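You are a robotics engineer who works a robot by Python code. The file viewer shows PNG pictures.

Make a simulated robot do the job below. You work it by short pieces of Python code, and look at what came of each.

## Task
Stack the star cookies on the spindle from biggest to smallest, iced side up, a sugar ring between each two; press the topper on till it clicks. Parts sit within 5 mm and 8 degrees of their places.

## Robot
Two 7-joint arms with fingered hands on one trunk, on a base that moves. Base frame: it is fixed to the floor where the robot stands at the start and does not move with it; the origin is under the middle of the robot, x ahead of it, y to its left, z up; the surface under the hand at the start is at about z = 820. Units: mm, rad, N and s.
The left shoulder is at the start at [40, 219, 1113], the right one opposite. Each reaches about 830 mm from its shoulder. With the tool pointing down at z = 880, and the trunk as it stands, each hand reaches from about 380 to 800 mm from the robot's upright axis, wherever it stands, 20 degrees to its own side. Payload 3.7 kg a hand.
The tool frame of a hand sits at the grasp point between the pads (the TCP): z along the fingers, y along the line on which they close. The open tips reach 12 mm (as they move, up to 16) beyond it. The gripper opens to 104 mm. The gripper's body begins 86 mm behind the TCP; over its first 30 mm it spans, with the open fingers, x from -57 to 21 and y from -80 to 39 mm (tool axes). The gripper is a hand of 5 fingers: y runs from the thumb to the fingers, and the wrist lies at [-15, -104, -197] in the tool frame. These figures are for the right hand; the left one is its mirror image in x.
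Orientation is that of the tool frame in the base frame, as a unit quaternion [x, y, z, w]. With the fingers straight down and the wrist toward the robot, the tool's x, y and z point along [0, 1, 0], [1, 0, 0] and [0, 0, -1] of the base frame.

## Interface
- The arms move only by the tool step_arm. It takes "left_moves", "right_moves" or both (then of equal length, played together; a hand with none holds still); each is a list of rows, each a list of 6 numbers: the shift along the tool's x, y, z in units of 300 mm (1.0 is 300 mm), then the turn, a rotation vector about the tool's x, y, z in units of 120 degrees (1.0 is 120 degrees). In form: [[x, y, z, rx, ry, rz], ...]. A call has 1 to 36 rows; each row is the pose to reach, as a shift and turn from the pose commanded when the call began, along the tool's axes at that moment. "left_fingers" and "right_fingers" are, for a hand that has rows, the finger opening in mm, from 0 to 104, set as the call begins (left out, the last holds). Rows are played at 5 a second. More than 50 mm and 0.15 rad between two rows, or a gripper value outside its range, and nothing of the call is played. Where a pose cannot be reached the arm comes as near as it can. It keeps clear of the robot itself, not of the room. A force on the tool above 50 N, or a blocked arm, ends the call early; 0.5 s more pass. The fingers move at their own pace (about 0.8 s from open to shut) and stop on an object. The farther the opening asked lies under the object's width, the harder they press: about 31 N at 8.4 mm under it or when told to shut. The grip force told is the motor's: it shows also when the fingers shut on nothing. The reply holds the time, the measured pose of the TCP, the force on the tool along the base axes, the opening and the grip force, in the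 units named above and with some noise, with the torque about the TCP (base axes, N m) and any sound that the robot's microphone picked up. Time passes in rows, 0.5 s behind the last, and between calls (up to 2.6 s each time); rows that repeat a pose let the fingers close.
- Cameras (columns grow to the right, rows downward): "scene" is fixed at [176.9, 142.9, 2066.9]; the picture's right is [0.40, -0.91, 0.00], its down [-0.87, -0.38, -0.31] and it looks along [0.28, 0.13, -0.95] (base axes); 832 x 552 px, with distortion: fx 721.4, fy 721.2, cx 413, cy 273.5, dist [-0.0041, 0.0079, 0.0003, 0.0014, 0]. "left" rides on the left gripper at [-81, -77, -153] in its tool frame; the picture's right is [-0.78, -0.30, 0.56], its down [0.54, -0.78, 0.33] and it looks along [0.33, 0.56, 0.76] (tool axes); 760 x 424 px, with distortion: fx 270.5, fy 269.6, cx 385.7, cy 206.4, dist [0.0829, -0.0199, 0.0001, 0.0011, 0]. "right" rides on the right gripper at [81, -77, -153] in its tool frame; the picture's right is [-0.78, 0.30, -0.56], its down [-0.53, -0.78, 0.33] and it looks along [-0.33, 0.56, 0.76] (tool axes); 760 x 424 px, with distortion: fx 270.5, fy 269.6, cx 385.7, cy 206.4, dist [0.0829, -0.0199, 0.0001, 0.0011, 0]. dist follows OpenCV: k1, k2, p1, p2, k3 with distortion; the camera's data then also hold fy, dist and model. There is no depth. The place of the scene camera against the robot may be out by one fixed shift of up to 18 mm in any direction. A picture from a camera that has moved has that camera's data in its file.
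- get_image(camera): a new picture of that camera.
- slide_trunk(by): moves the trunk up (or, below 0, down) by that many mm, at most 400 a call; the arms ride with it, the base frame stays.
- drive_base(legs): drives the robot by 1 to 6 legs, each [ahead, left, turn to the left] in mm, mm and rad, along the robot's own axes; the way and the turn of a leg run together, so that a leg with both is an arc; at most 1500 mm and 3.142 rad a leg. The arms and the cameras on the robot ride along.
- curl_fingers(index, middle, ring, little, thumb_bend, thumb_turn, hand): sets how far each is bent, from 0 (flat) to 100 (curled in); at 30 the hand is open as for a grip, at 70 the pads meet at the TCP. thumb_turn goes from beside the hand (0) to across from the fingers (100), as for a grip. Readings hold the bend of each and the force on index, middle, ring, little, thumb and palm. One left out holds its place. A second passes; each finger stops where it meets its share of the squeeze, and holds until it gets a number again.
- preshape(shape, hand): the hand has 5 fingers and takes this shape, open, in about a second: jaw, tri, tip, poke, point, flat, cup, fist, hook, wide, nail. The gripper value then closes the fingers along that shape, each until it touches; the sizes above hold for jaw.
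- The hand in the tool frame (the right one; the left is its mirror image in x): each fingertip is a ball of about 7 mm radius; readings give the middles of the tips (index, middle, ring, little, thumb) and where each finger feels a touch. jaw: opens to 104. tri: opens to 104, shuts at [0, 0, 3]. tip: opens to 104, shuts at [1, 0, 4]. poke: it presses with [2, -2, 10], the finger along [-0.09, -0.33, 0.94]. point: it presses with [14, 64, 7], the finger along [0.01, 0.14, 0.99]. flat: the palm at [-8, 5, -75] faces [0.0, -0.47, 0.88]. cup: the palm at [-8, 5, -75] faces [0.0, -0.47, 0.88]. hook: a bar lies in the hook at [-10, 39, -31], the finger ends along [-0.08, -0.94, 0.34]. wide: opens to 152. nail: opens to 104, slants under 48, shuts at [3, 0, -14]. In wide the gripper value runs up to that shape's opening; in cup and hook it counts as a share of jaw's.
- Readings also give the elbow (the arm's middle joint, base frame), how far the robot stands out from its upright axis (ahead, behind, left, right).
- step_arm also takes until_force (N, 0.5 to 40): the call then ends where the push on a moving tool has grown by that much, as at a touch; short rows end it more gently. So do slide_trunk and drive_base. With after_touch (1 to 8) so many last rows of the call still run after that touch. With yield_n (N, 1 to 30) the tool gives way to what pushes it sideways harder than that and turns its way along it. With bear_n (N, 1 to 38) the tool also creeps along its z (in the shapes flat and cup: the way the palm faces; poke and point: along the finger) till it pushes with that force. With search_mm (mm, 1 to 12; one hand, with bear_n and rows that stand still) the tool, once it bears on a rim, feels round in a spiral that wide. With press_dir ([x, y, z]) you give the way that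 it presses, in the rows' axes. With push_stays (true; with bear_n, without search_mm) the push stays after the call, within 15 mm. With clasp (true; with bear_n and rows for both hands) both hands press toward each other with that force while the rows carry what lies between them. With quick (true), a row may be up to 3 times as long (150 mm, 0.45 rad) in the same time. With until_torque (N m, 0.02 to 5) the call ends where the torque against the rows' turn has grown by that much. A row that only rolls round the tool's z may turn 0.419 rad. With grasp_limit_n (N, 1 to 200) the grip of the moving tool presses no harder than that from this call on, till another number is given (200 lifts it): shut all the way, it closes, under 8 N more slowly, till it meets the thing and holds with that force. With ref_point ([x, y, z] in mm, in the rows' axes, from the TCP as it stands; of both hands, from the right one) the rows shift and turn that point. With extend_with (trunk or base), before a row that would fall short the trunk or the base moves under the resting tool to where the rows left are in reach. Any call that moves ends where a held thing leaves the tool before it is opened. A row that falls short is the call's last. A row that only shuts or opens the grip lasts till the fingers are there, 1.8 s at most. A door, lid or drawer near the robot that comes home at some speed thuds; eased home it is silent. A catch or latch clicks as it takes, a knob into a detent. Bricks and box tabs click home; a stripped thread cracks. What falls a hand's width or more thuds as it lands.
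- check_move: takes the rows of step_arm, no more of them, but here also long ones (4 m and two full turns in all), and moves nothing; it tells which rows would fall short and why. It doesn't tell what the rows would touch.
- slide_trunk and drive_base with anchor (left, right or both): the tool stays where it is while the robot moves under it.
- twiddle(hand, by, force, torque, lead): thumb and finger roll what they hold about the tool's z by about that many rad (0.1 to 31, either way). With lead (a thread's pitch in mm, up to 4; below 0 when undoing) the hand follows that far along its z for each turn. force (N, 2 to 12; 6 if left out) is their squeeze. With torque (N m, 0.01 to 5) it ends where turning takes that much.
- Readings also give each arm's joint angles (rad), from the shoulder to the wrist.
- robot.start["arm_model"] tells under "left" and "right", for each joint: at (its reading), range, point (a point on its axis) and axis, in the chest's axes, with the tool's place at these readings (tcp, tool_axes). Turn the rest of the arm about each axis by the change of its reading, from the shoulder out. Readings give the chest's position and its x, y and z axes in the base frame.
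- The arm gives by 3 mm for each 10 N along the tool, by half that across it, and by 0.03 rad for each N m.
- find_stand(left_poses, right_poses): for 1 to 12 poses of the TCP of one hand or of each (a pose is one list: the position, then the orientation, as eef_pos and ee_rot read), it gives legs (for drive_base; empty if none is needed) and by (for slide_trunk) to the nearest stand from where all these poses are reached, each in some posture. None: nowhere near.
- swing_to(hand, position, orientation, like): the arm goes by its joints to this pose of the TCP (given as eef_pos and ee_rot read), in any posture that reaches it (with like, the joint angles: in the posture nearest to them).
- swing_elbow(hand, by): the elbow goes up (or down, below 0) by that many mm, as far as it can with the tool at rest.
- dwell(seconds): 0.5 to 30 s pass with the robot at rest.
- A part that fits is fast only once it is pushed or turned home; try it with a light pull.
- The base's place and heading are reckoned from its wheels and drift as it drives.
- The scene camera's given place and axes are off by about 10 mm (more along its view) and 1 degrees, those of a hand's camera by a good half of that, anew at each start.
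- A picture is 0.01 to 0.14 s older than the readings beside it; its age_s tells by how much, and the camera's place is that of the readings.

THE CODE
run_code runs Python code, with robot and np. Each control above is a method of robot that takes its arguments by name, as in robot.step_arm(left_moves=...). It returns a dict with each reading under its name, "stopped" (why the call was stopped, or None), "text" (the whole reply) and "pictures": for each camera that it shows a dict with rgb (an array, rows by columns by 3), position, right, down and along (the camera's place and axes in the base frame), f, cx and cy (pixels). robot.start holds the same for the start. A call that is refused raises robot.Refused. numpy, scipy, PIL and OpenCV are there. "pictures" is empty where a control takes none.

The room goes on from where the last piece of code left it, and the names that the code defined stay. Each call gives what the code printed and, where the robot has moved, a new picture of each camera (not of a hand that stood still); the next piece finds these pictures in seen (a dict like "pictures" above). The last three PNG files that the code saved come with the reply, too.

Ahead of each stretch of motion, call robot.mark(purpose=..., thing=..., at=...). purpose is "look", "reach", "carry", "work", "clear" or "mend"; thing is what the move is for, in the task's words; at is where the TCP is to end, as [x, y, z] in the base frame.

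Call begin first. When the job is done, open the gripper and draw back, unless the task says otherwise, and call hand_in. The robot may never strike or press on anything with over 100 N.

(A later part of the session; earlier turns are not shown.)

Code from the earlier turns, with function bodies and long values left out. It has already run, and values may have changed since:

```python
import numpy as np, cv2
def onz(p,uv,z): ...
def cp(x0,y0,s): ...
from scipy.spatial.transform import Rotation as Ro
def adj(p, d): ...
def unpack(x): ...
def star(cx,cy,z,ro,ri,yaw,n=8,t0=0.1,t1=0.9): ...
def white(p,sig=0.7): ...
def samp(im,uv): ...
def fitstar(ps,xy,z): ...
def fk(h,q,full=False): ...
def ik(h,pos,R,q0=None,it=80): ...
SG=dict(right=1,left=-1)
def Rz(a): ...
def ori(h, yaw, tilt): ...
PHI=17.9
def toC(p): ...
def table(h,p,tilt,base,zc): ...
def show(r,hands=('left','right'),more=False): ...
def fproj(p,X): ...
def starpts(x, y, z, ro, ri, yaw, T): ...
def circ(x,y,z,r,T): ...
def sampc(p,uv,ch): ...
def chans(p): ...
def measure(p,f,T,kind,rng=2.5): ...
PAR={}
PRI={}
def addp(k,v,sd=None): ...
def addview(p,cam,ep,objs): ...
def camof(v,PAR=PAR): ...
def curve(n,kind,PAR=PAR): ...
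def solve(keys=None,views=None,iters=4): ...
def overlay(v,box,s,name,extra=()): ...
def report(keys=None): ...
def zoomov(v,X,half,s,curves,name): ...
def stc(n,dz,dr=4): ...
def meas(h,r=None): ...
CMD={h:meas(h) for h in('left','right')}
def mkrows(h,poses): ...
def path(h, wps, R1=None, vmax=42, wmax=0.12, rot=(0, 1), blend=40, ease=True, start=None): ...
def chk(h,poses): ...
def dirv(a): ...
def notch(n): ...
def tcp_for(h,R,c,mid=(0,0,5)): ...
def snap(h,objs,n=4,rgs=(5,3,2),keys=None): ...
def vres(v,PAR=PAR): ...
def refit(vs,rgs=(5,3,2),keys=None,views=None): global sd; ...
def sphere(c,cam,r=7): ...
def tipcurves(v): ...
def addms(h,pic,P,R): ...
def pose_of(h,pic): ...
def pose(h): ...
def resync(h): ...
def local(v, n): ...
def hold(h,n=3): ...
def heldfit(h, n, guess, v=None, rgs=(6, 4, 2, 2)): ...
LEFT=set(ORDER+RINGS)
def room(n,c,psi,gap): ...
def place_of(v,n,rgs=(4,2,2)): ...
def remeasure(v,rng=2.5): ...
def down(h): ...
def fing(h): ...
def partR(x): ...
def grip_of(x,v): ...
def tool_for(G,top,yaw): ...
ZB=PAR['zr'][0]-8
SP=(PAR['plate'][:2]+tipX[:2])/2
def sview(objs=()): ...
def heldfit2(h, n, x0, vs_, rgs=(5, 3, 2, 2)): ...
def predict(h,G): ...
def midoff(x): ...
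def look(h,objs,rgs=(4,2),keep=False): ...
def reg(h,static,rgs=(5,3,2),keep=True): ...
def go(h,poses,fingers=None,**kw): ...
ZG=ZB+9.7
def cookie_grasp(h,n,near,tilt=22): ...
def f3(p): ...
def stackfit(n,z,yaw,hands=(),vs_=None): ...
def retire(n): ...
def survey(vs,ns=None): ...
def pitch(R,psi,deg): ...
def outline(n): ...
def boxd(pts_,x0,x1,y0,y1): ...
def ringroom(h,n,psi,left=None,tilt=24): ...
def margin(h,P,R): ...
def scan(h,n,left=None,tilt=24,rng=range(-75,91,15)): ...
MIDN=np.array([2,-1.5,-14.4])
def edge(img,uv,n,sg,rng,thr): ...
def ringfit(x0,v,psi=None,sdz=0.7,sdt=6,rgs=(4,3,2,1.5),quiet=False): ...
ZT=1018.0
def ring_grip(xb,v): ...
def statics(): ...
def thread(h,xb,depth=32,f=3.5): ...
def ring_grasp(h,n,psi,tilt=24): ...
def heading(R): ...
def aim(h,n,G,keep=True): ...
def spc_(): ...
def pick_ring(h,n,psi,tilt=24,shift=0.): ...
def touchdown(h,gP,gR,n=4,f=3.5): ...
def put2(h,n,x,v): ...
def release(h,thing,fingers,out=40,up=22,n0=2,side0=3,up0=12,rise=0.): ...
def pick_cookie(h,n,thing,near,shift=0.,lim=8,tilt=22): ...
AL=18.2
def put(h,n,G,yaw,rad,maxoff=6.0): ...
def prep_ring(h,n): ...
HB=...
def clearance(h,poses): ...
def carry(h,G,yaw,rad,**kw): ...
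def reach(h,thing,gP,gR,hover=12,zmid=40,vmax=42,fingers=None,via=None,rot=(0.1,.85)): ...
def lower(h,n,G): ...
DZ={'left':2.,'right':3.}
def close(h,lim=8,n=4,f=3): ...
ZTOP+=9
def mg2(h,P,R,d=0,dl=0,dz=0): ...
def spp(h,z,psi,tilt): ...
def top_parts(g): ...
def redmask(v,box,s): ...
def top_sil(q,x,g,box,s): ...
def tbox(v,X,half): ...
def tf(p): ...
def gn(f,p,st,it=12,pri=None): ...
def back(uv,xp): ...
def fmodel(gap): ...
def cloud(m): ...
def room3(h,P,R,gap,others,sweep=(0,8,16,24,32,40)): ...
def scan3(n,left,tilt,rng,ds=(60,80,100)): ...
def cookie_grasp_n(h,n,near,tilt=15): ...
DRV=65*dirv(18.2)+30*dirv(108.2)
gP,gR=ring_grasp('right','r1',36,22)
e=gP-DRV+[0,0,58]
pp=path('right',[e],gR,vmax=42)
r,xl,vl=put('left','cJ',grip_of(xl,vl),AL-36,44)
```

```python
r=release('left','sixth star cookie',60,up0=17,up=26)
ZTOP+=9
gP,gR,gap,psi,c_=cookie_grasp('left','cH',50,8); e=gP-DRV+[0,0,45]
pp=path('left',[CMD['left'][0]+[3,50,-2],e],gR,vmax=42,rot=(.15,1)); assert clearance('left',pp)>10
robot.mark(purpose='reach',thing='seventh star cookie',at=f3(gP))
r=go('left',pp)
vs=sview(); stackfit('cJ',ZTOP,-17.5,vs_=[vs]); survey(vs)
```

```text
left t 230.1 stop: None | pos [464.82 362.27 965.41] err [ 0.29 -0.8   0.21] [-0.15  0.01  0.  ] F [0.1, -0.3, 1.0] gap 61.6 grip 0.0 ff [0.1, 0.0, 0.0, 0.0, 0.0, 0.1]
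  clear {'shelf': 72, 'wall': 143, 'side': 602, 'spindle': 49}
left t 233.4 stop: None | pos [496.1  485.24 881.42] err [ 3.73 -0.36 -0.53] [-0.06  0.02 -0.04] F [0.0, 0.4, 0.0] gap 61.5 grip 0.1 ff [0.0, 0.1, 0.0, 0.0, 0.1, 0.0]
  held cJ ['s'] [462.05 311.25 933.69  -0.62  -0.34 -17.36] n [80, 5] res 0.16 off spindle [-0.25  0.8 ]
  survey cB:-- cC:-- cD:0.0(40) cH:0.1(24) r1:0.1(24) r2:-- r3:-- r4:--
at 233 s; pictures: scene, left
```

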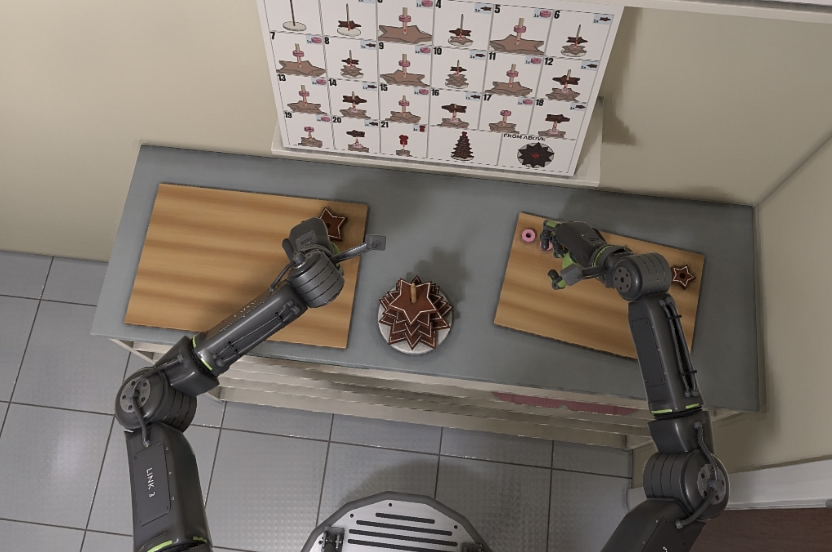

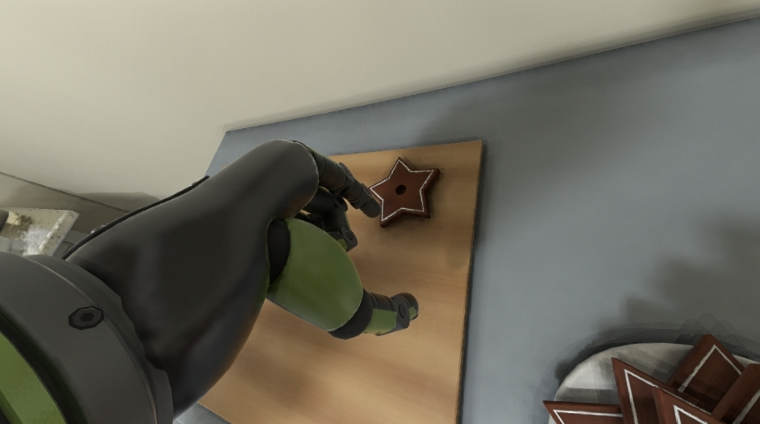

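```python
for h in('right','left'):
    P,R=CMD[h]
    for dz in (0,-10,-20):
        print(h,dz,end=''); clearance(h,[(P+DRV*t+[0,0,dz],R) for t in(0,.5,1,1.1)])
P,R=CMD['right']; W=P+DRV+HB[:,:3]@R.T; print(np.c_[W@Rz(PHI),HB[:,3]].round(0))
```

```text
right 0  clear {'shelf': -9, 'wall': 33, 'side': 200, 'spindle': 183}
right -10  clear {'shelf': -3, 'wall': 33, 'side': 200, 'spindle': 182}
right -20  clear {'shelf': 4, 'wall': 33, 'side': 200, 'spindle': 180}
left 0  clear {'shelf': 10, 'wall': 68, 'side': 630, 'spindle': 52}
left -10  clear {'shelf': 19, 'wall': 68, 'side': 630, 'spindle': 49}
left -20  clear {'shelf': 28, 'wall': 68, 'side': 630, 'spindle': 47}
[[ 757.  -27.  907.   22.]
 [ 745.  -65.  932.   28.]
 [ 738.  -43.  941.   24.]
 [ 746.  -82.  925.   26.]
 [ 718.  -85.  971.   42.]
 [ 689. -108. 1003.   45.]
 [ 640. -147. 1056.   68.]
 [ 663. -127. 1027.   52.]
 [ 633.  -41. 1058.   34.]
 [ 639.  -83. 1052.   22.]
 [ 679.  -63.  930.   28.]]
at 233 s; pictures: none, as the robot has not moved
```

```python
v0r=reg('right',statics(),keep=False); v0l=reg('left',statics(),keep=False)
gP,gR=ring_grasp('right','r1',36,22)
robot.mark(purpose='reach',thing='sugar ring',at=f3(gP))
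r=robot.drive_base(legs=[[65,30,0]],anchor='both'); last=r; resync('left'); resync('right')
print(r['stopped'],r['time'],r['robot x, y, heading'],r['chest position'],CMD['right'][0],CMD['left'][0],toC(r['right_elbow']),r['right_joint angles'])
```

```text
reg [ 0.18 -0.07 -0.48  0.01 -0.02 -0.04] ['cH', 'r1', 'r2'] res 0.17 tcp [633.91 140.41 879.89]
  reg [-1.32  1.24 -0.77 -0.05 -0.1   0.  ] ['cH'] res 0.19 tcp [493.97 485.63 882.23]
None 235.4 [7.1, 185.8, 0.319] [15.1, 184.6, 1112.3] [633.43 140.73 879.4 ] [494.4  485.86 882.4 ] [ 296.91 -283.9  1018.1 ] [1.052, 0.892, -0.935, 1.449, 1.491, -1.044, 0.197]
at 235 s; pictures: scene
```

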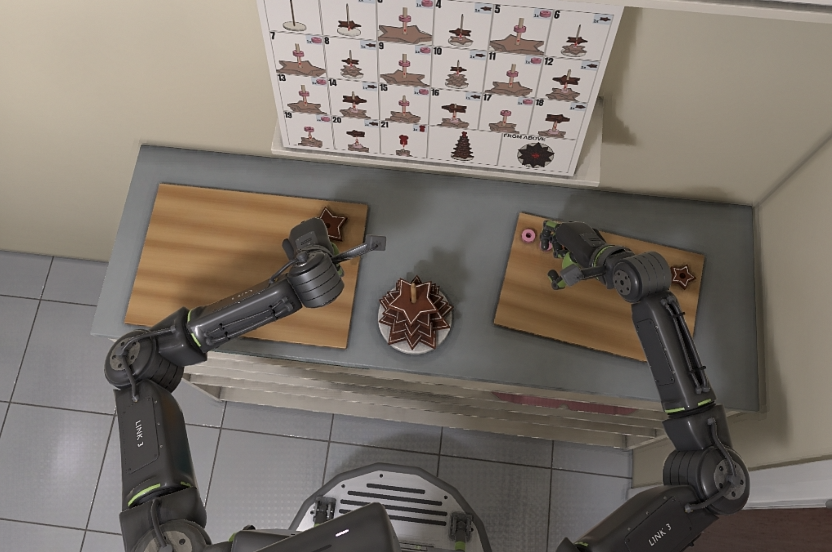

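```python
vs=sview(); survey(vs)
def regfree(h):
    v=look(h,statics(),(8,)); PRI[v['k']]=(np.zeros(6),np.array([5.]*3+[.2]*3))
    for rg in (8,5,3,2): remeasure(v,rg); solve(keys=[v['k']],views=[v],iters=3)
    P1,R1=pose_of(h,adj(v['p'],PAR[v['k']])); P0,R0_=v['pose']
    print(h,sorted(set(m[0] for m in v['M'])),np.median(np.abs(vres(v))).round(2),'shift',P1-P0,'turn',np.degrees(Ro.from_matrix(R1@R0_.T).as_rotvec())); return v
for h,v0 in(('right',v0r),('left',v0l)):
    P0,R0_=pose_of(h,v0['p']); print('before',h,v0['pose'][0]-P0,np.degrees(Ro.from_matrix(v0['pose'][1]@R0_.T).as_rotvec())); regfree(h)
```

```text
survey cB:-- cC:-- cD:0.0(40) cH:0.2(24) r1:0.1(24) r2:-- r3:-- r4:--
before right [-0.06 -0.15  0.48] [-0.   -0.01  0.05]
right ['cH', 'r1', 'r2'] 0.17 shift [ 0.03 -0.56  0.56] turn [-0.02 -0.01 -0.01]
before left [-2.13  0.4   0.81] [0.07 0.07 0.06]
left ['cH'] 0.14 shift [-1.44 -0.84  0.88] turn [-0.    0.02 -0.09]
at 235 s; pictures: none, as the robot has not moved
```

```python
def pathroom(h,pp,gap,others):
    al=[CMD[h]]+list(pp); out=[]
    for (Pa,Ra),(Pb,Rb) in zip(al[:-1],al[1:]):
        for t in(.33,.67,1): out.append(room3(h,Pa*(1-t)+Pb*t,Rb if t>.5 else Ra,gap,others,sweep=(0,)))
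    print('  room on the way',min(out)); return min(out)[0]
reg('right',statics(),keep=False)
gP,gR=ring_grasp('right','r1',36,22)
pp=path('right',[np.array([645,178,860.]),gP+[-8,1,20],gP+[0,0,13]],gR,vmax=25,blend=[25,6])
ok=clearance('right',pp)>10 and pathroom('right',pp,36,LEFT)>5; print(len(pp))
if ok:
    robot.mark(purpose='reach',thing='sugar ring',at=f3(gP))
    r=go('right',pp); print(prep_ring('right','r1'))
```

```text
reg [ 0.44  0.16 -0.47  0.    0.01 -0.01] ['cH', 'r1', 'r2'] res 0.18 tcp [633.52 140.19 879.82]
  clear {'shelf': 24, 'wall': 39, 'side': 207, 'spindle': 166}
  room on the way (11.8, 'r1/t')
5
right t 237.5 stop: None | pos [684.94 192.61 835.25] err [-0.62  2.66  0.2 ] [ 0.02  0.21 -0.01] F [1.1, 0.0, 0.1] gap 36.4 grip 0.1 ff [0.1, 0.0, 0.0, 0.1, 0.0, 0.0]
  reg [-0.58  0.06  0.23  0.   -0.03  0.02] ['r4'] res 0.06 tcp [684.49 193.04 834.88]
  ring [686.31 186.92 835.22  -0.21   2.95] [10, 7, 14, 14, 26] res 0.16 off spindle [ 224.01 -123.53]
True
at 238 s; pictures: scene, right
```

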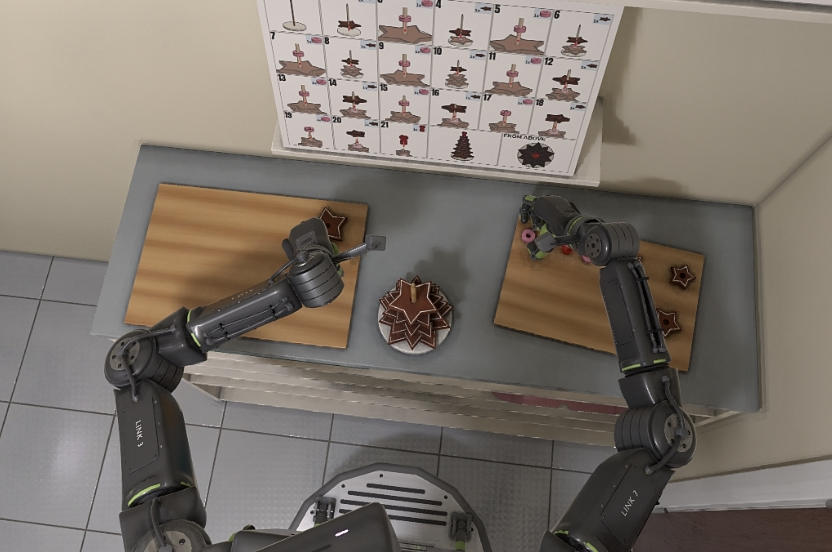

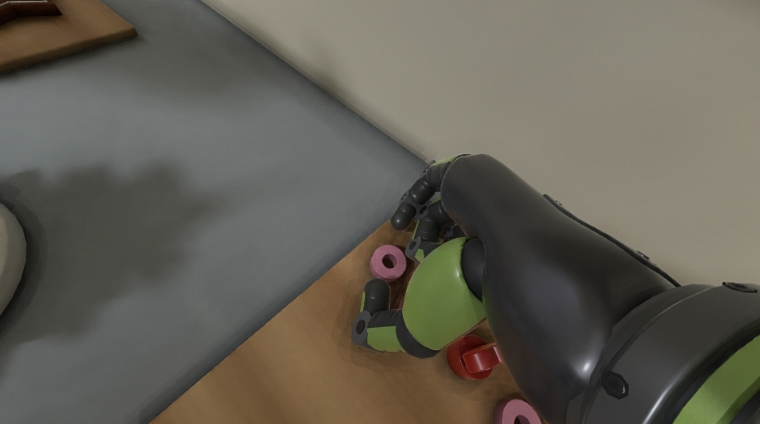

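```python
q=camof(v0r if False else look('right',['r4']))
E=[onz(q,uv,ZB)[:2] for uv in[(150,423),(388,223)]]; u=(E[1]-E[0])/np.linalg.norm(E[1]-E[0]); nrm=np.array([-u[1],u[0]])
gP,gR=ring_grasp('right','r1',36,22); it=(gP+gR@[2.4,24.8,-13.6])[:2]
print(E,'index inside edge by',-(it-E[0])@nrm, 'corner',onz(camof(vs),(520,213),ZB),it)
if -(it-E[0])@nrm>1: r,xb,vr=pick_ring('right','r1',36,tilt=22)
```

```text
[array([551.66, 186.67]), array([707.37, 212.22])] index inside edge by 9.596316934599121 corner [723.88 216.36 827.25] [707.49 202.52]
right t 239.1 stop: None | pos [685.   189.74 822.53] err [-0.73 -0.52 -3.02] [-0.24 -0.44 -0.08] F [-0.5, -0.5, 4.1] gap 36.4 grip 0.0 ff [0.4, 0.0, 0.1, 0.0, 3.3, 0.0]
   tips [[2.4, 24.8, -13.6], [1.6, -26.4, -15.1]] touch [[-3.2, 21.1, -7.9], None, None, None, [-2.4, -28.3, -7.0]] T [-0.09, 0.02, 0.01]
  reg [0. 0. 0. 0. 0. 0.] [] res None tcp [685.   189.74 822.53]
  height over plan 0.5
  ring [685.68 186.87 835.19  -0.8    2.51] [8, 7, 14, 14, 26] res 0.26 off spindle [ 223.38 -123.58]
  ring from mid [0.12 0.41 1.62]
right t 240.4 stop: None | pos [684.79 189.36 820.7 ] err [-0.22 -0.38 -1.83] [0.02 0.03 0.05] F [0.0, -0.2, 2.4] gap 18.9 grip 4.9 ff [4.4, 0.0, 0.1, 0.1, 6.6, 0.1]
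   tips [[3.6, 15.0, -14.5], [3.6, -18.8, -15.8]] touch [[4.0, 10.3, -12.4], None, None, None, [0.6, -15.2, -12.0]] T [-0.01, 0.01, 0.03]
  reg [0. 0. 0. 0. 0. 0.] [] res None tcp [684.79 189.36 820.7 ]
  ring [683.47 185.77 835.11  -0.     2.69] [10, 7, 14, 14, 25] res 0.26 off spindle [ 221.18 -124.68]
right t 241.4 stop: None | pos [684.82 190.52 838.82] err [ 0.04  1.15 -1.88] [ 0.01  0.06 -0.05] F [-0.2, -0.2, 0.0] gap 17.9 grip 2.8 ff [3.6, 0.0, 0.1, 0.1, 3.5, 0.0]
   tips [[4.0, 15.4, -12.4], [2.0, -18.6, -15.0]] touch [[2.6, 10.2, -12.9], None, None, None, [0.2, -13.1, -13.8]] T [0.03, 0.02, -0.02]
  reg [ 1.44 -0.56 -0.21  0.02  0.06 -0.05] ['r4'] res 0.14 tcp [686.29 189.96 839.69]
  ring [685.12 186.04 853.09  -0.78   2.47] [10, 7, 14, 14, 26] res 0.29 off spindle [ 222.83 -124.42]
at 241 s; pictures: scene, right, a.png
```

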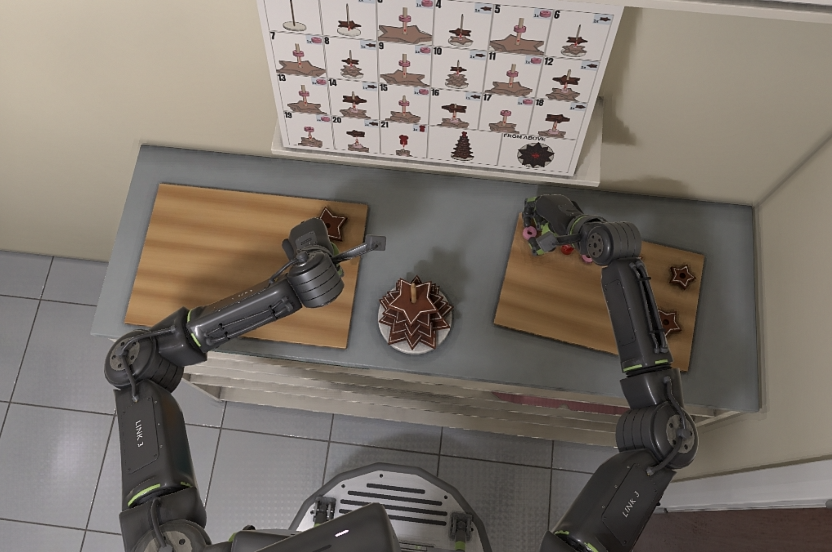

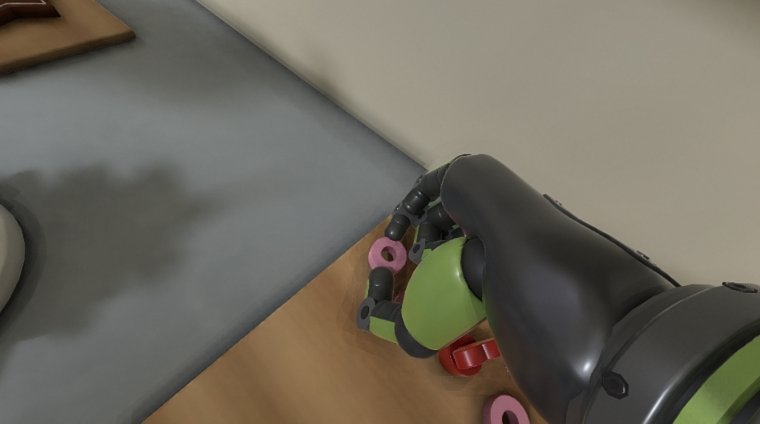

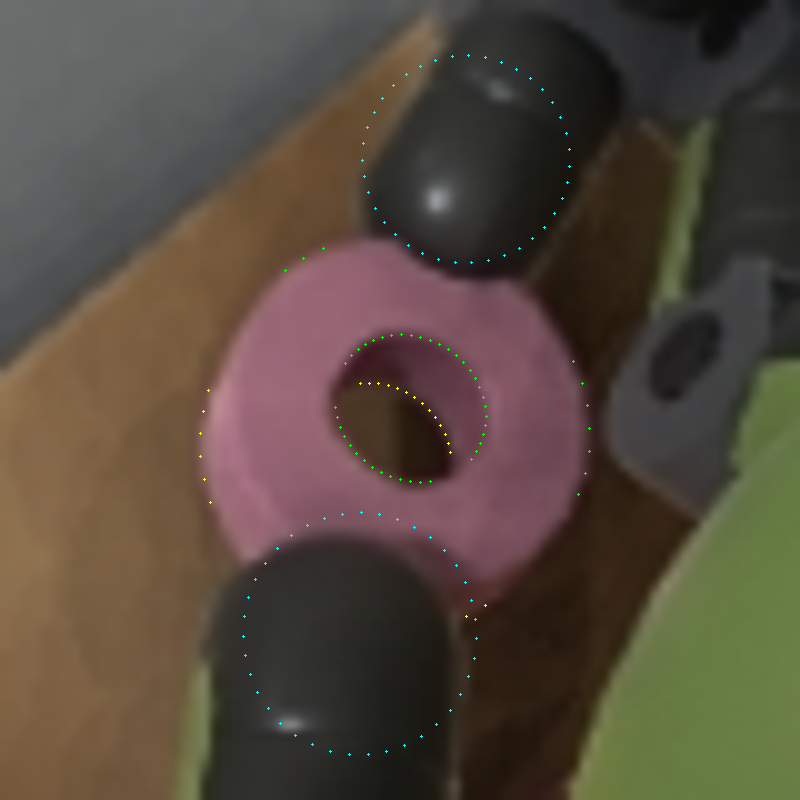

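```python
def carry2(h,G,yaw,rad,pre,clear=10,vmax=38,blend=None,rot=(0.1,.85),thick=8):
    Pt,Rt=tool_for(G,[*SP,ZT+thick+clear],yaw); P0=CMD[h][0]; w=[P0+np.array(a,float) for a in pre]; d=Pt-w[-1]; d[2]=0; L=np.linalg.norm(d); u=d/L
    lead=min(rad+45,L*.65)
    pp=path(h,w+[Pt-u*lead+[0,0,4+rad*.12],Pt],Rt,vmax=vmax,rot=rot,blend=blend or [30]*len(w)+[55],wmax=.13)
    cl=[]
    for (Pa,Ra),(Pb,Rb) in zip(pp[:-1],pp[1:]):
        for t in(0,.5):
            c_=(Pa+Ra@G[0])*(1-t)+(Pb+Rb@G[0])*t; cl.append(max(np.linalg.norm(c_[:2]-SP)-rad-4,c_[2]-thick-ZT))
    print('  carry rows',len(pp),'least clearance',round(min(cl),1),'heading',round(heading(Rt),1),'tilt',round(np.degrees(np.arccos(-Rt[2,2])),1))
    assert min(cl)>6 and clearance(h,pp)>12 and pathroom(h,pp[:8],last[h+'_finger_gap'],LEFT)>2
    return pp
def putp(h,n,G,pp,maxoff=6.0):
    r=go(h,pp); fing(h)
    x,v=aim(h,n,G); zoomov(v,x[:3],45 if n[0]=='r' else 90,9 if n[0]=='r' else 4.5,v['held']+spc_(),'b.png')
    ff=r[h+'_finger forces']
    if r['stopped'] or min(ff[0],ff[4])<1.2 or np.linalg.norm(x[:2]-SP)>maxoff or np.linalg.norm(x[3:5])>10 or x[2]-8-ZT<4:
        print('CHECK'); return None,x,v
    return put2(h,n,x,v)
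LEFT.discard('r1'); retire('r1')
G=ring_grip(xb,vr); pp=carry2('right',G,22-heading(CMD['right'][1]),14,[60*dirv(175)+[0,0,14]])
r,xb,vr=putp('right','r1',G,pp)
```

```text
carry rows 12 least clearance 10.3 heading 22.0 tilt 21.6
  clear {'shelf': 23, 'wall': 45, 'side': 235, 'spindle': 104}
  room on the way (17.8, 'r2/t')
right t 244.8 stop: None | pos [ 464.9   312.06 1024.88] err [ 0.53 -1.92  2.28] [0.16 0.32 0.05] F [-0.3, 0.9, -0.5] gap 18.2 grip 3.0 ff [3.7, 0.1, 0.0, 0.1, 3.6, 0.0]
   tips [[3.1, 15.0, -13.8], [2.0, -18.6, -15.0]] touch [[3.1, 10.8, -13.0], None, None, None, [1.2, -13.1, -15.1]] T [0.0, -0.02, -0.02]
  reg [-0.31 -0.44 -0.04  0.07 -0.06 -0.03] ['cH', 'plate'] res 0.15 tcp [ 464.98  312.84 1025.1 ]
  ring [ 463.5   309.43 1037.88    1.42    1.44] [11, 8, 14, 14, 26] res 0.32 off spindle [ 1.2  -1.02]
  correct [-1.1   0.92]
right t 247.0 stop: None | pos [462.79 313.35 987.37] err [-1.1  -0.42 -1.73] [-0.05 -0.12  0.05] F [-0.5, -0.4, 1.1] gap 18.2 grip 2.6 ff [3.5, 0.1, 0.0, 0.0, 3.5, 0.0]
   tips [[3.1, 15.0, -13.8], [2.0, -18.6, -15.0]] touch [[2.8, 10.4, -13.0], None, None, None, [1.1, -13.0, -15.4]] T [0.04, 0.03, 0.03]
  reg [ 0.12 -0.31  0.1   0.04  0.    0.  ] ['cH', 'plate'] res 0.18 tcp [463.2  313.56 987.53]
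  ring [ 461.92  310.24 1000.09    0.49    2.61] [12, 9, 1, 15, 17] res 0.46 off spindle [-0.37 -0.21]
right t 248.2 stop: None | pos [462.08 314.83 930.94] err [-1.46  1.16 -0.29] [ 0.06  0.14 -0.07] F [0.1, 0.1, -1.1] gap 18.2 grip 3.2 ff [3.4, 0.0, 0.0, 0.1, 3.4, 0.0]
   tips [[3.1, 15.0, -13.8], [2.0, -18.6, -15.0]] touch [[3.0, 9.1, -13.1], None, None, None, [1.4, -12.8, -15.3]] T [-0.02, 0.02, 0.0]
  reg [ 1.28 -0.26  0.55  0.03  0.07 -0.04] ['cH', 'plate'] res 0.17 tcp [463.53 314.01 931.  ]
  ring [462.42 310.67 943.51   1.31  -0.14] [10, 8, 2, 15, 9] res 0.44 off spindle [0.12 0.22]
  above seat 1.7
at 248 s; pictures: scene, right, b.png, a.png
```

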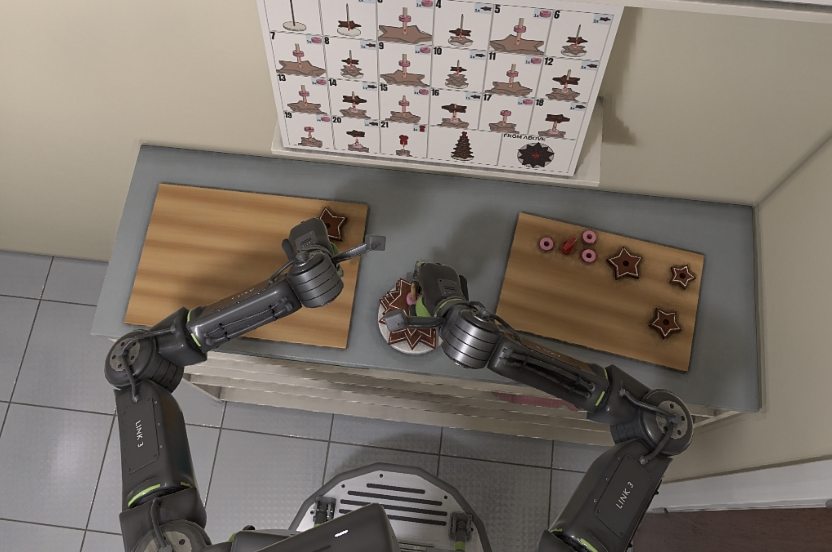

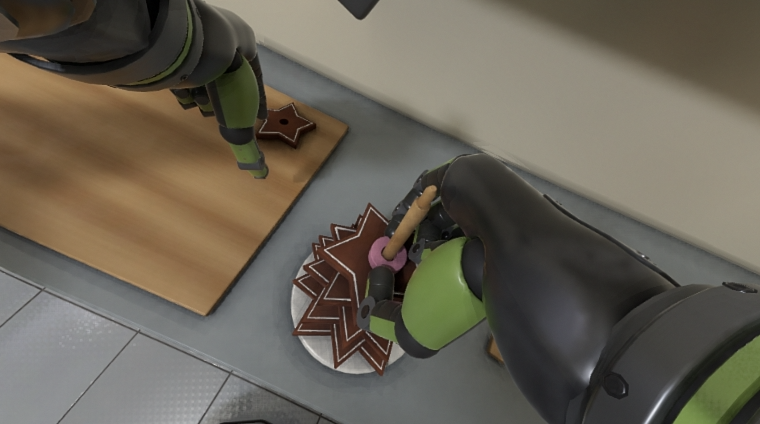

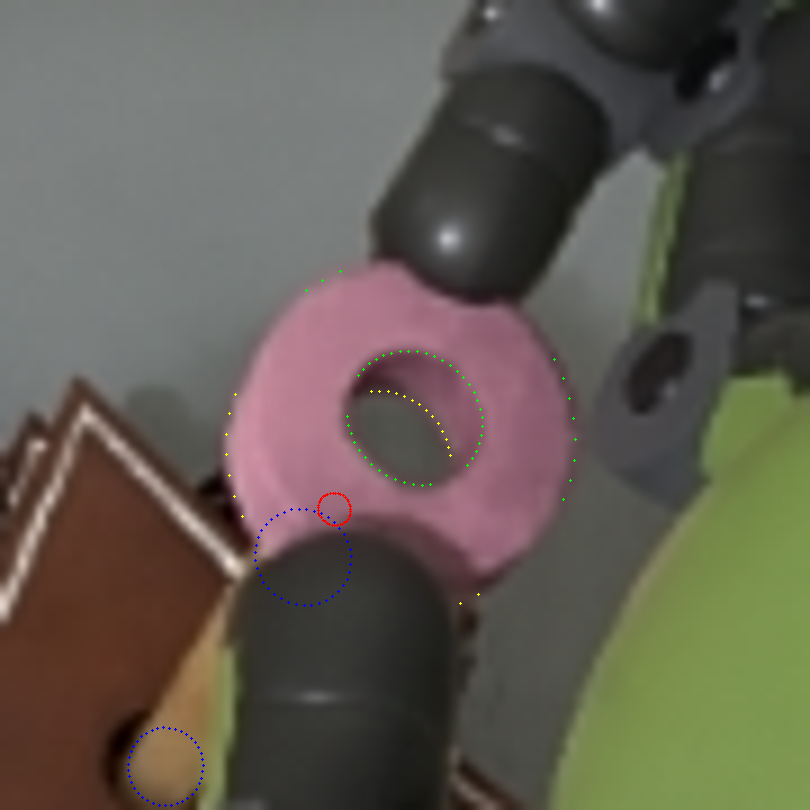

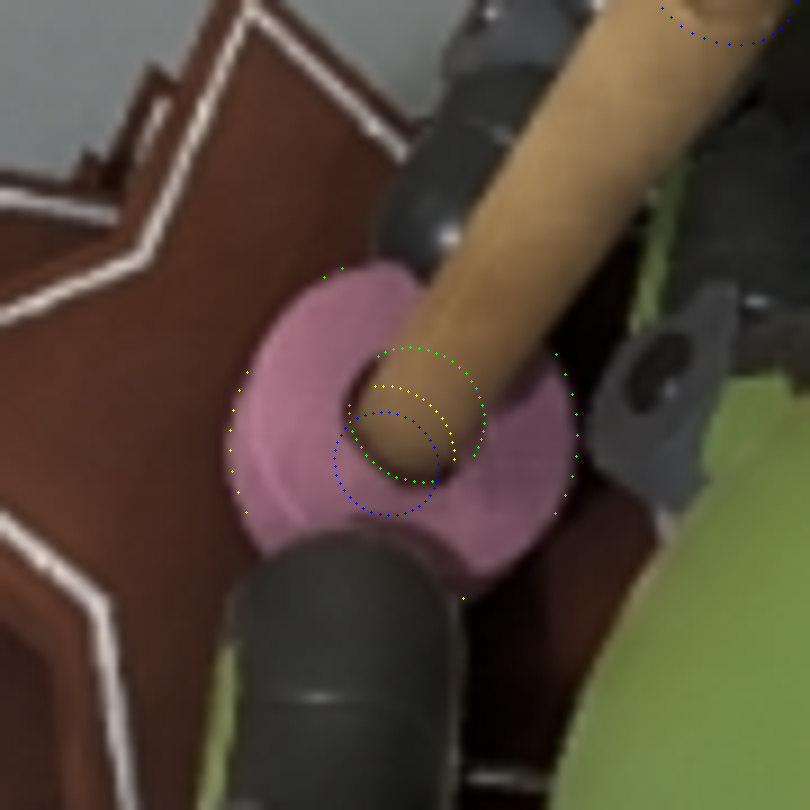

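```python
r=release('right','sugar ring',36,rise=-0.5); ZTOP+=9
vs=sview(); survey(vs)
gP,gR=ring_grasp('right','r2',53,17); el=dirv(53-90)
pp=path('right',[gP-el*75-dirv(53)*15+[0,0,42],gP-el*22+[0,0,17]],gR,vmax=42,blend=40,rot=(.05,.8))
assert clearance('right',pp)>12 and pathroom('right',pp,36,LEFT)>5
robot.mark(purpose='reach',thing='sugar ring',at=f3(gP))
r=go('right',pp)
reg('left',statics(),keep=False)
gP,gR,gap,psi,c_=cookie_grasp('left','cH',50,8); gP=gP+[0,0,DZ['left']]
pp=path('left',[gP+[-4,-4,24],gP+[0,0,13]],gR,vmax=30,blend=10); assert clearance('left',pp)>12
robot.mark(purpose='reach',thing='seventh star cookie',at=f3(gP))
r=go('left',pp)
```

```text
right t 250.3 stop: None | pos [477.43 275.3  952.55] err [-1.15 -1.66 -0.45] [0.11 0.08 0.13] F [0.2, 0.4, 0.8] gap 37.1 grip 0.1 ff [0.1, 0.0, 0.1, 0.0, 0.1, 0.1]
  survey cB:0.1(40) cC:0.1(40) cD:0.0(40) cH:0.1(24) r2:0.2(24) r3:0.2(24) r4:0.2(24)
  clear {'shelf': 22, 'wall': 61, 'side': 212, 'spindle': 84}
  room on the way (11.1, 'top/l')
right t 252.5 stop: None | pos [666.55 168.12 842.8 ] err [0.6 1.6 4. ] [ 0.06  0.12 -0.05] F [0.4, 0.2, -0.1] gap 37.1 grip 0.0 ff [0.1, 0.0, 0.0, 0.1, 0.1, 0.0]
  reg [-0.68  0.95 -0.61 -0.04 -0.06  0.01] ['cH'] res 0.16 tcp [493.05 485.45 882.73]
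  clear {'shelf': 36, 'wall': 78, 'side': 637, 'spindle': 62}
left t 253.7 stop: None | pos [544.47 535.43 851.31] err [-0.28  1.03 -0.64] [-0.06  0.05  0.05] F [0.1, -0.7, 0.3] gap 61.5 grip 0.0 ff [0.1, 0.1, 0.0, 0.0, 0.0, 0.1]
at 254 s; pictures: scene, right, left
```

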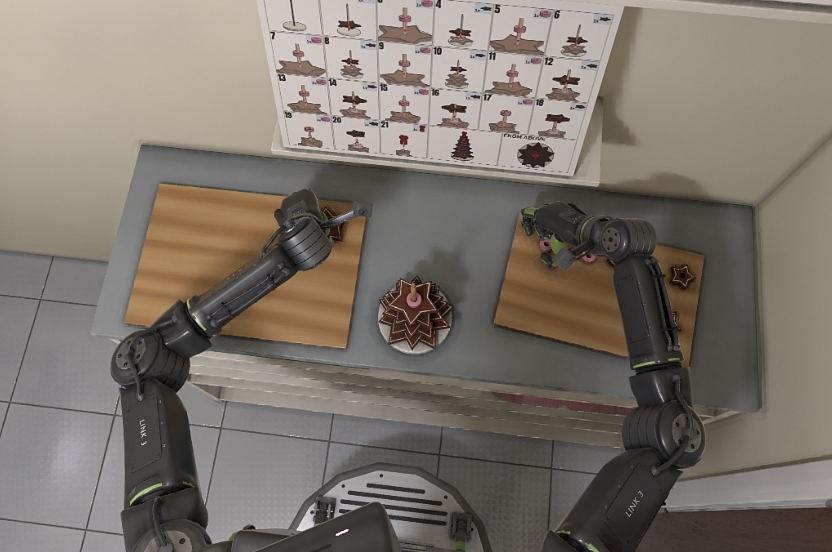

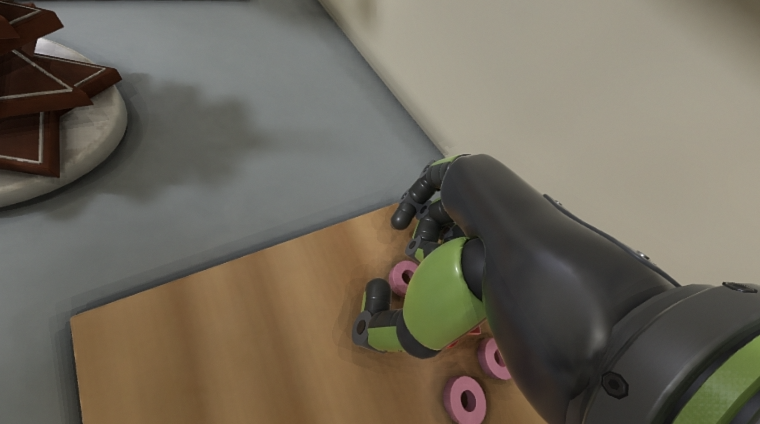

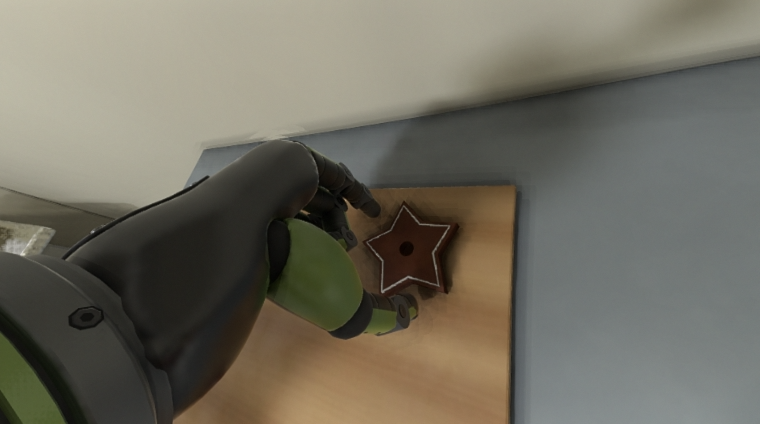

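```python
retire('cH')
r,xl,vl=pick_cookie('left','cH','seventh star cookie',50,tilt=8)
```

```text
reg [0. 0. 0. 0. 0. 0.] [] res None tcp [544.47 535.43 851.31]
  part cH [552.57 528.47  32.75] [40]
left t 255.2 stop: None | pos [545.34 534.   839.  ] err [ 0.52 -0.81 -3.45] [-0.25  0.   -0.08] F [0.6, -1.3, 4.8] gap 58.9 grip 0.1 ff [0.0, 0.0, 0.0, 0.0, 3.9, 0.1]
   tips [[-1.5, 37.2, 2.4], [0.4, -38.3, 3.8]] touch [None, None, None, None, [6.3, -41.9, 10.9]] T [-0.12, 0.12, -0.01]
  reg [0. 0. 0. 0. 0. 0.] [] res None tcp [545.34 534.   839.  ]
  height over plan 0.1 aside [ 0.52 -0.81]
left t 257.1 stop: None | pos [545.23 533.92 839.27] err [-0.1  -0.08  0.27] [ 0.04  0.04 -0.01] F [-1.0, -0.5, 2.4] gap 39.6 grip 8.1 ff [8.3, 0.0, 0.0, 0.0, 9.0, 0.0]
   tips [[-1.0, 23.0, 4.1], [0.1, -30.6, 2.4]] touch [[0.1, 20.2, 5.4], None, None, None, [0.8, -27.5, 4.0]] T [-0.01, 0.03, 0.02]
  reg [0. 0. 0. 0. 0. 0.] [] res None tcp [545.23 533.92 839.27]
  part cH [551.49 525.    32.7 ] [39]
left t 258.8 stop: None | pos [546.07 535.31 864.2 ] err [ 0.84  1.39 -0.07] [ 0.13 -0.04  0.05] F [0.0, 0.6, -0.6] gap 39.1 grip 7.8 ff [7.4, 0.0, 0.0, 0.0, 7.3, 0.0]
   tips [[-1.0, 23.0, 4.1], [0.1, -30.6, 2.4]] touch [[-0.8, 20.8, 3.5], None, None, None, [0.5, -25.3, 2.8]] T [0.04, 0.01, 0.01]
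  reg [0. 0. 0. 0. 0. 0.] [] res None tcp [546.07 535.31 864.2 ]
  held cH ['l'] [552.54 526.71 859.92   0.51   0.94  32.97] n [77, 11] res 0.26 off spindle [ 90.24 216.25]
  from tcp [ 6.47 -8.6  -4.28]
at 259 s; pictures: scene, left, b.png
```

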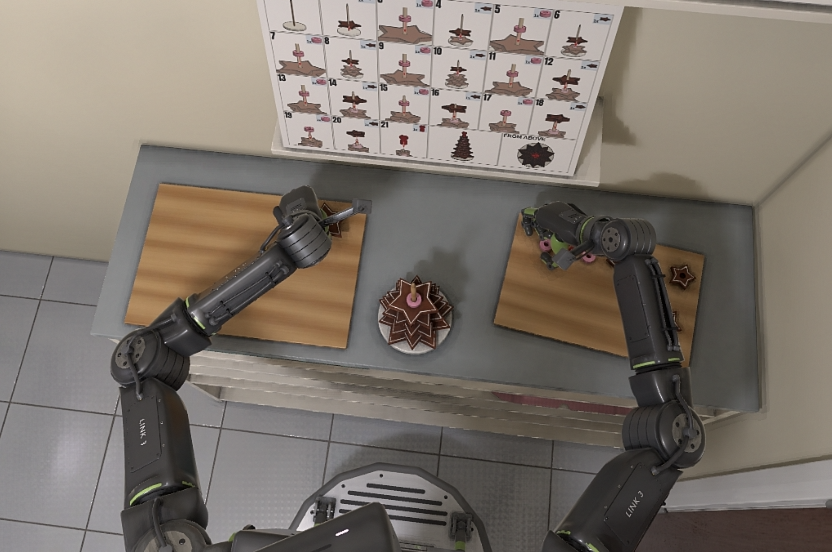

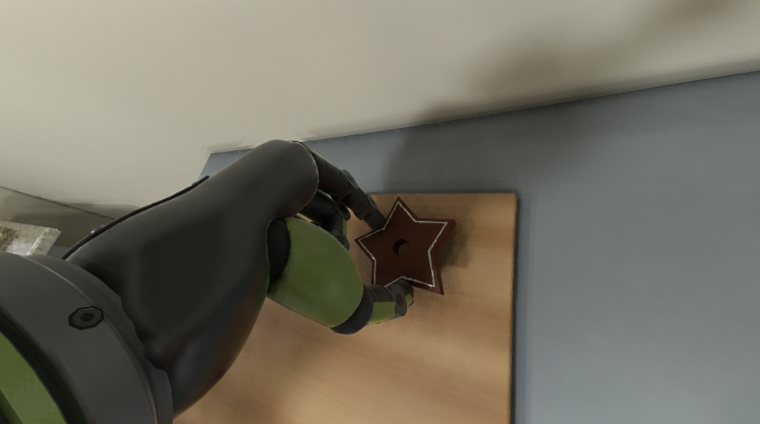

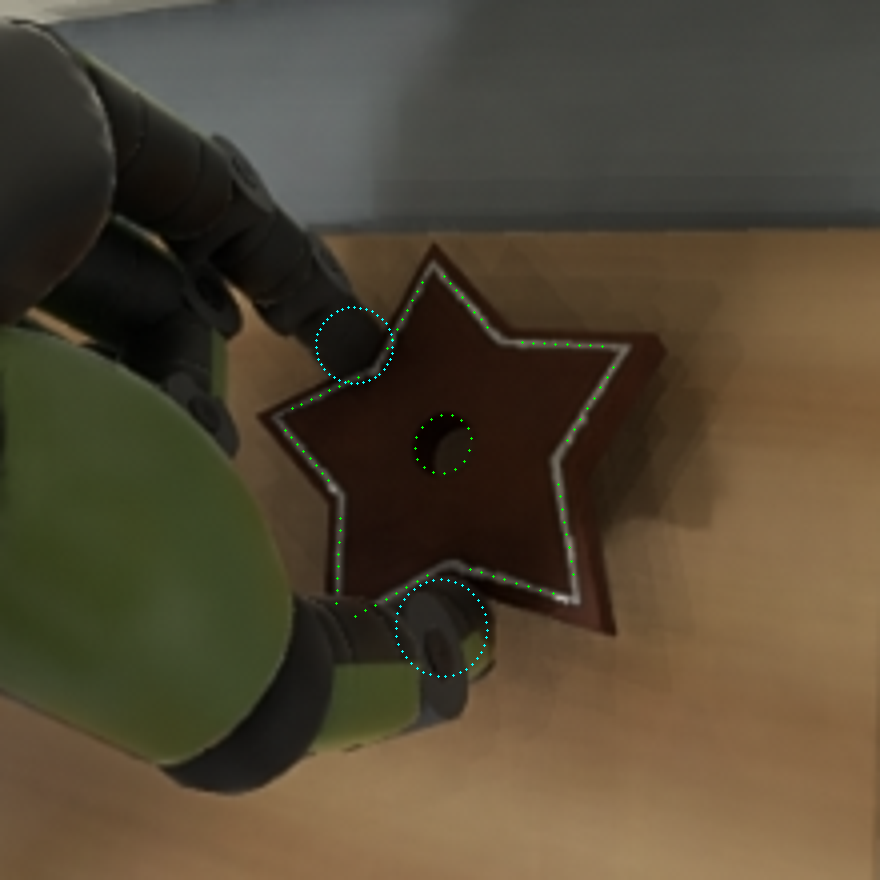

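```python
LEFT.discard('cH'); G=grip_of(xl,vl)
pp=carry2('left',G,AL,39,[45*dirv(205)+[0,0,28]])
r,xl,vl=putp('left','cH',G,pp)
```

```text
carry rows 12 least clearance 10.3 heading 35.9 tilt 9.1
  clear {'shelf': 30, 'wall': 82, 'side': 499, 'spindle': 81}
  room on the way (99, '')
left t 261.7 stop: None | pos [ 458.44  319.84 1036.63] err [ 0.26 -0.63 -3.47] [0.09 0.08 0.11] F [0.8, -0.1, -0.7] gap 39.0 grip 8.2 ff [7.7, 0.0, 0.1, 0.0, 7.5, 0.1]
   tips [[-1.0, 23.0, 4.1], [-0.9, -30.0, 3.0]] touch [[-1.7, 20.0, 4.5], None, None, None, [-1.5, -25.1, 2.9]] T [0.02, 0.02, 0.0]
  reg [-0.58  0.67  0.1  -0.06 -0.07  0.04] ['plate', 'r2', 'r3', 'r4'] res 0.2 tcp [ 457.45  320.52 1036.57]
  held cH ['l'] [ 462.11  310.1  1033.     -0.45    1.06   19.56] n [77, 10] res 0.24 off spindle [-0.19 -0.35]
  held cH ['l', 's'] [ 462.03  309.94 1033.29   -0.57    1.21   19.54] n [77, 10, 30, 0] res 0.3 off spindle [-0.27 -0.51]
  correct [0.36 0.55]
left t 263.7 stop: None | pos [ 457.46  320.14 1004.73] err [-0.35 -0.94  0.16] [-0.07 -0.13  0.06] F [-0.7, 0.1, -0.3] gap 39.9 grip 7.7 ff [8.1, 0.0, 0.0, 0.0, 7.9, 0.0]
   tips [[0.1, 24.4, 3.4], [-0.9, -30.0, 3.0]] touch [[0.4, 19.5, 4.2], None, None, None, [0.5, -25.2, 2.9]] T [0.03, -0.02, 0.02]
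  reg [-0.16  0.33 -0.01 -0.01 -0.    0.07] ['plate', 'r2', 'r4'] res 0.19 tcp [ 457.06  320.28 1004.67]
  held cH ['l', 's'] [ 461.25  309.95 1001.33   -0.11    0.82   19.46] n [77, 8, 28, 0] res 0.25 off spindle [-1.05 -0.5 ]
left t 265.0 stop: None | pos [460.15 321.49 956.48] err [2.42 0.9  0.34] [ 0.05 -0.14 -0.03] F [0.2, 1.4, 0.4] gap 39.9 grip 7.5 ff [8.1, 0.0, 0.0, 0.0, 8.0, 0.0]
   tips [[0.1, 24.4, 3.4], [-0.9, -30.0, 3.0]] touch [[0.1, 20.5, 3.9], None, None, None, [0.3, -24.6, 3.4]] T [-0.01, 0.04, 0.04]
  reg [ 0.46  1.34 -0.44 -0.09  0.05  0.09] ['plate', 'r2'] res 0.12 tcp [458.64 320.65 955.97]
  held cH ['l', 's'] [462.77 310.15 952.97  -0.25   0.95  19.38] n [73, 8, 38, 2] res 0.36 off spindle [ 0.47 -0.31]
  above seat 2.2
at 265 s; pictures: scene, left, b.png, a.png
```

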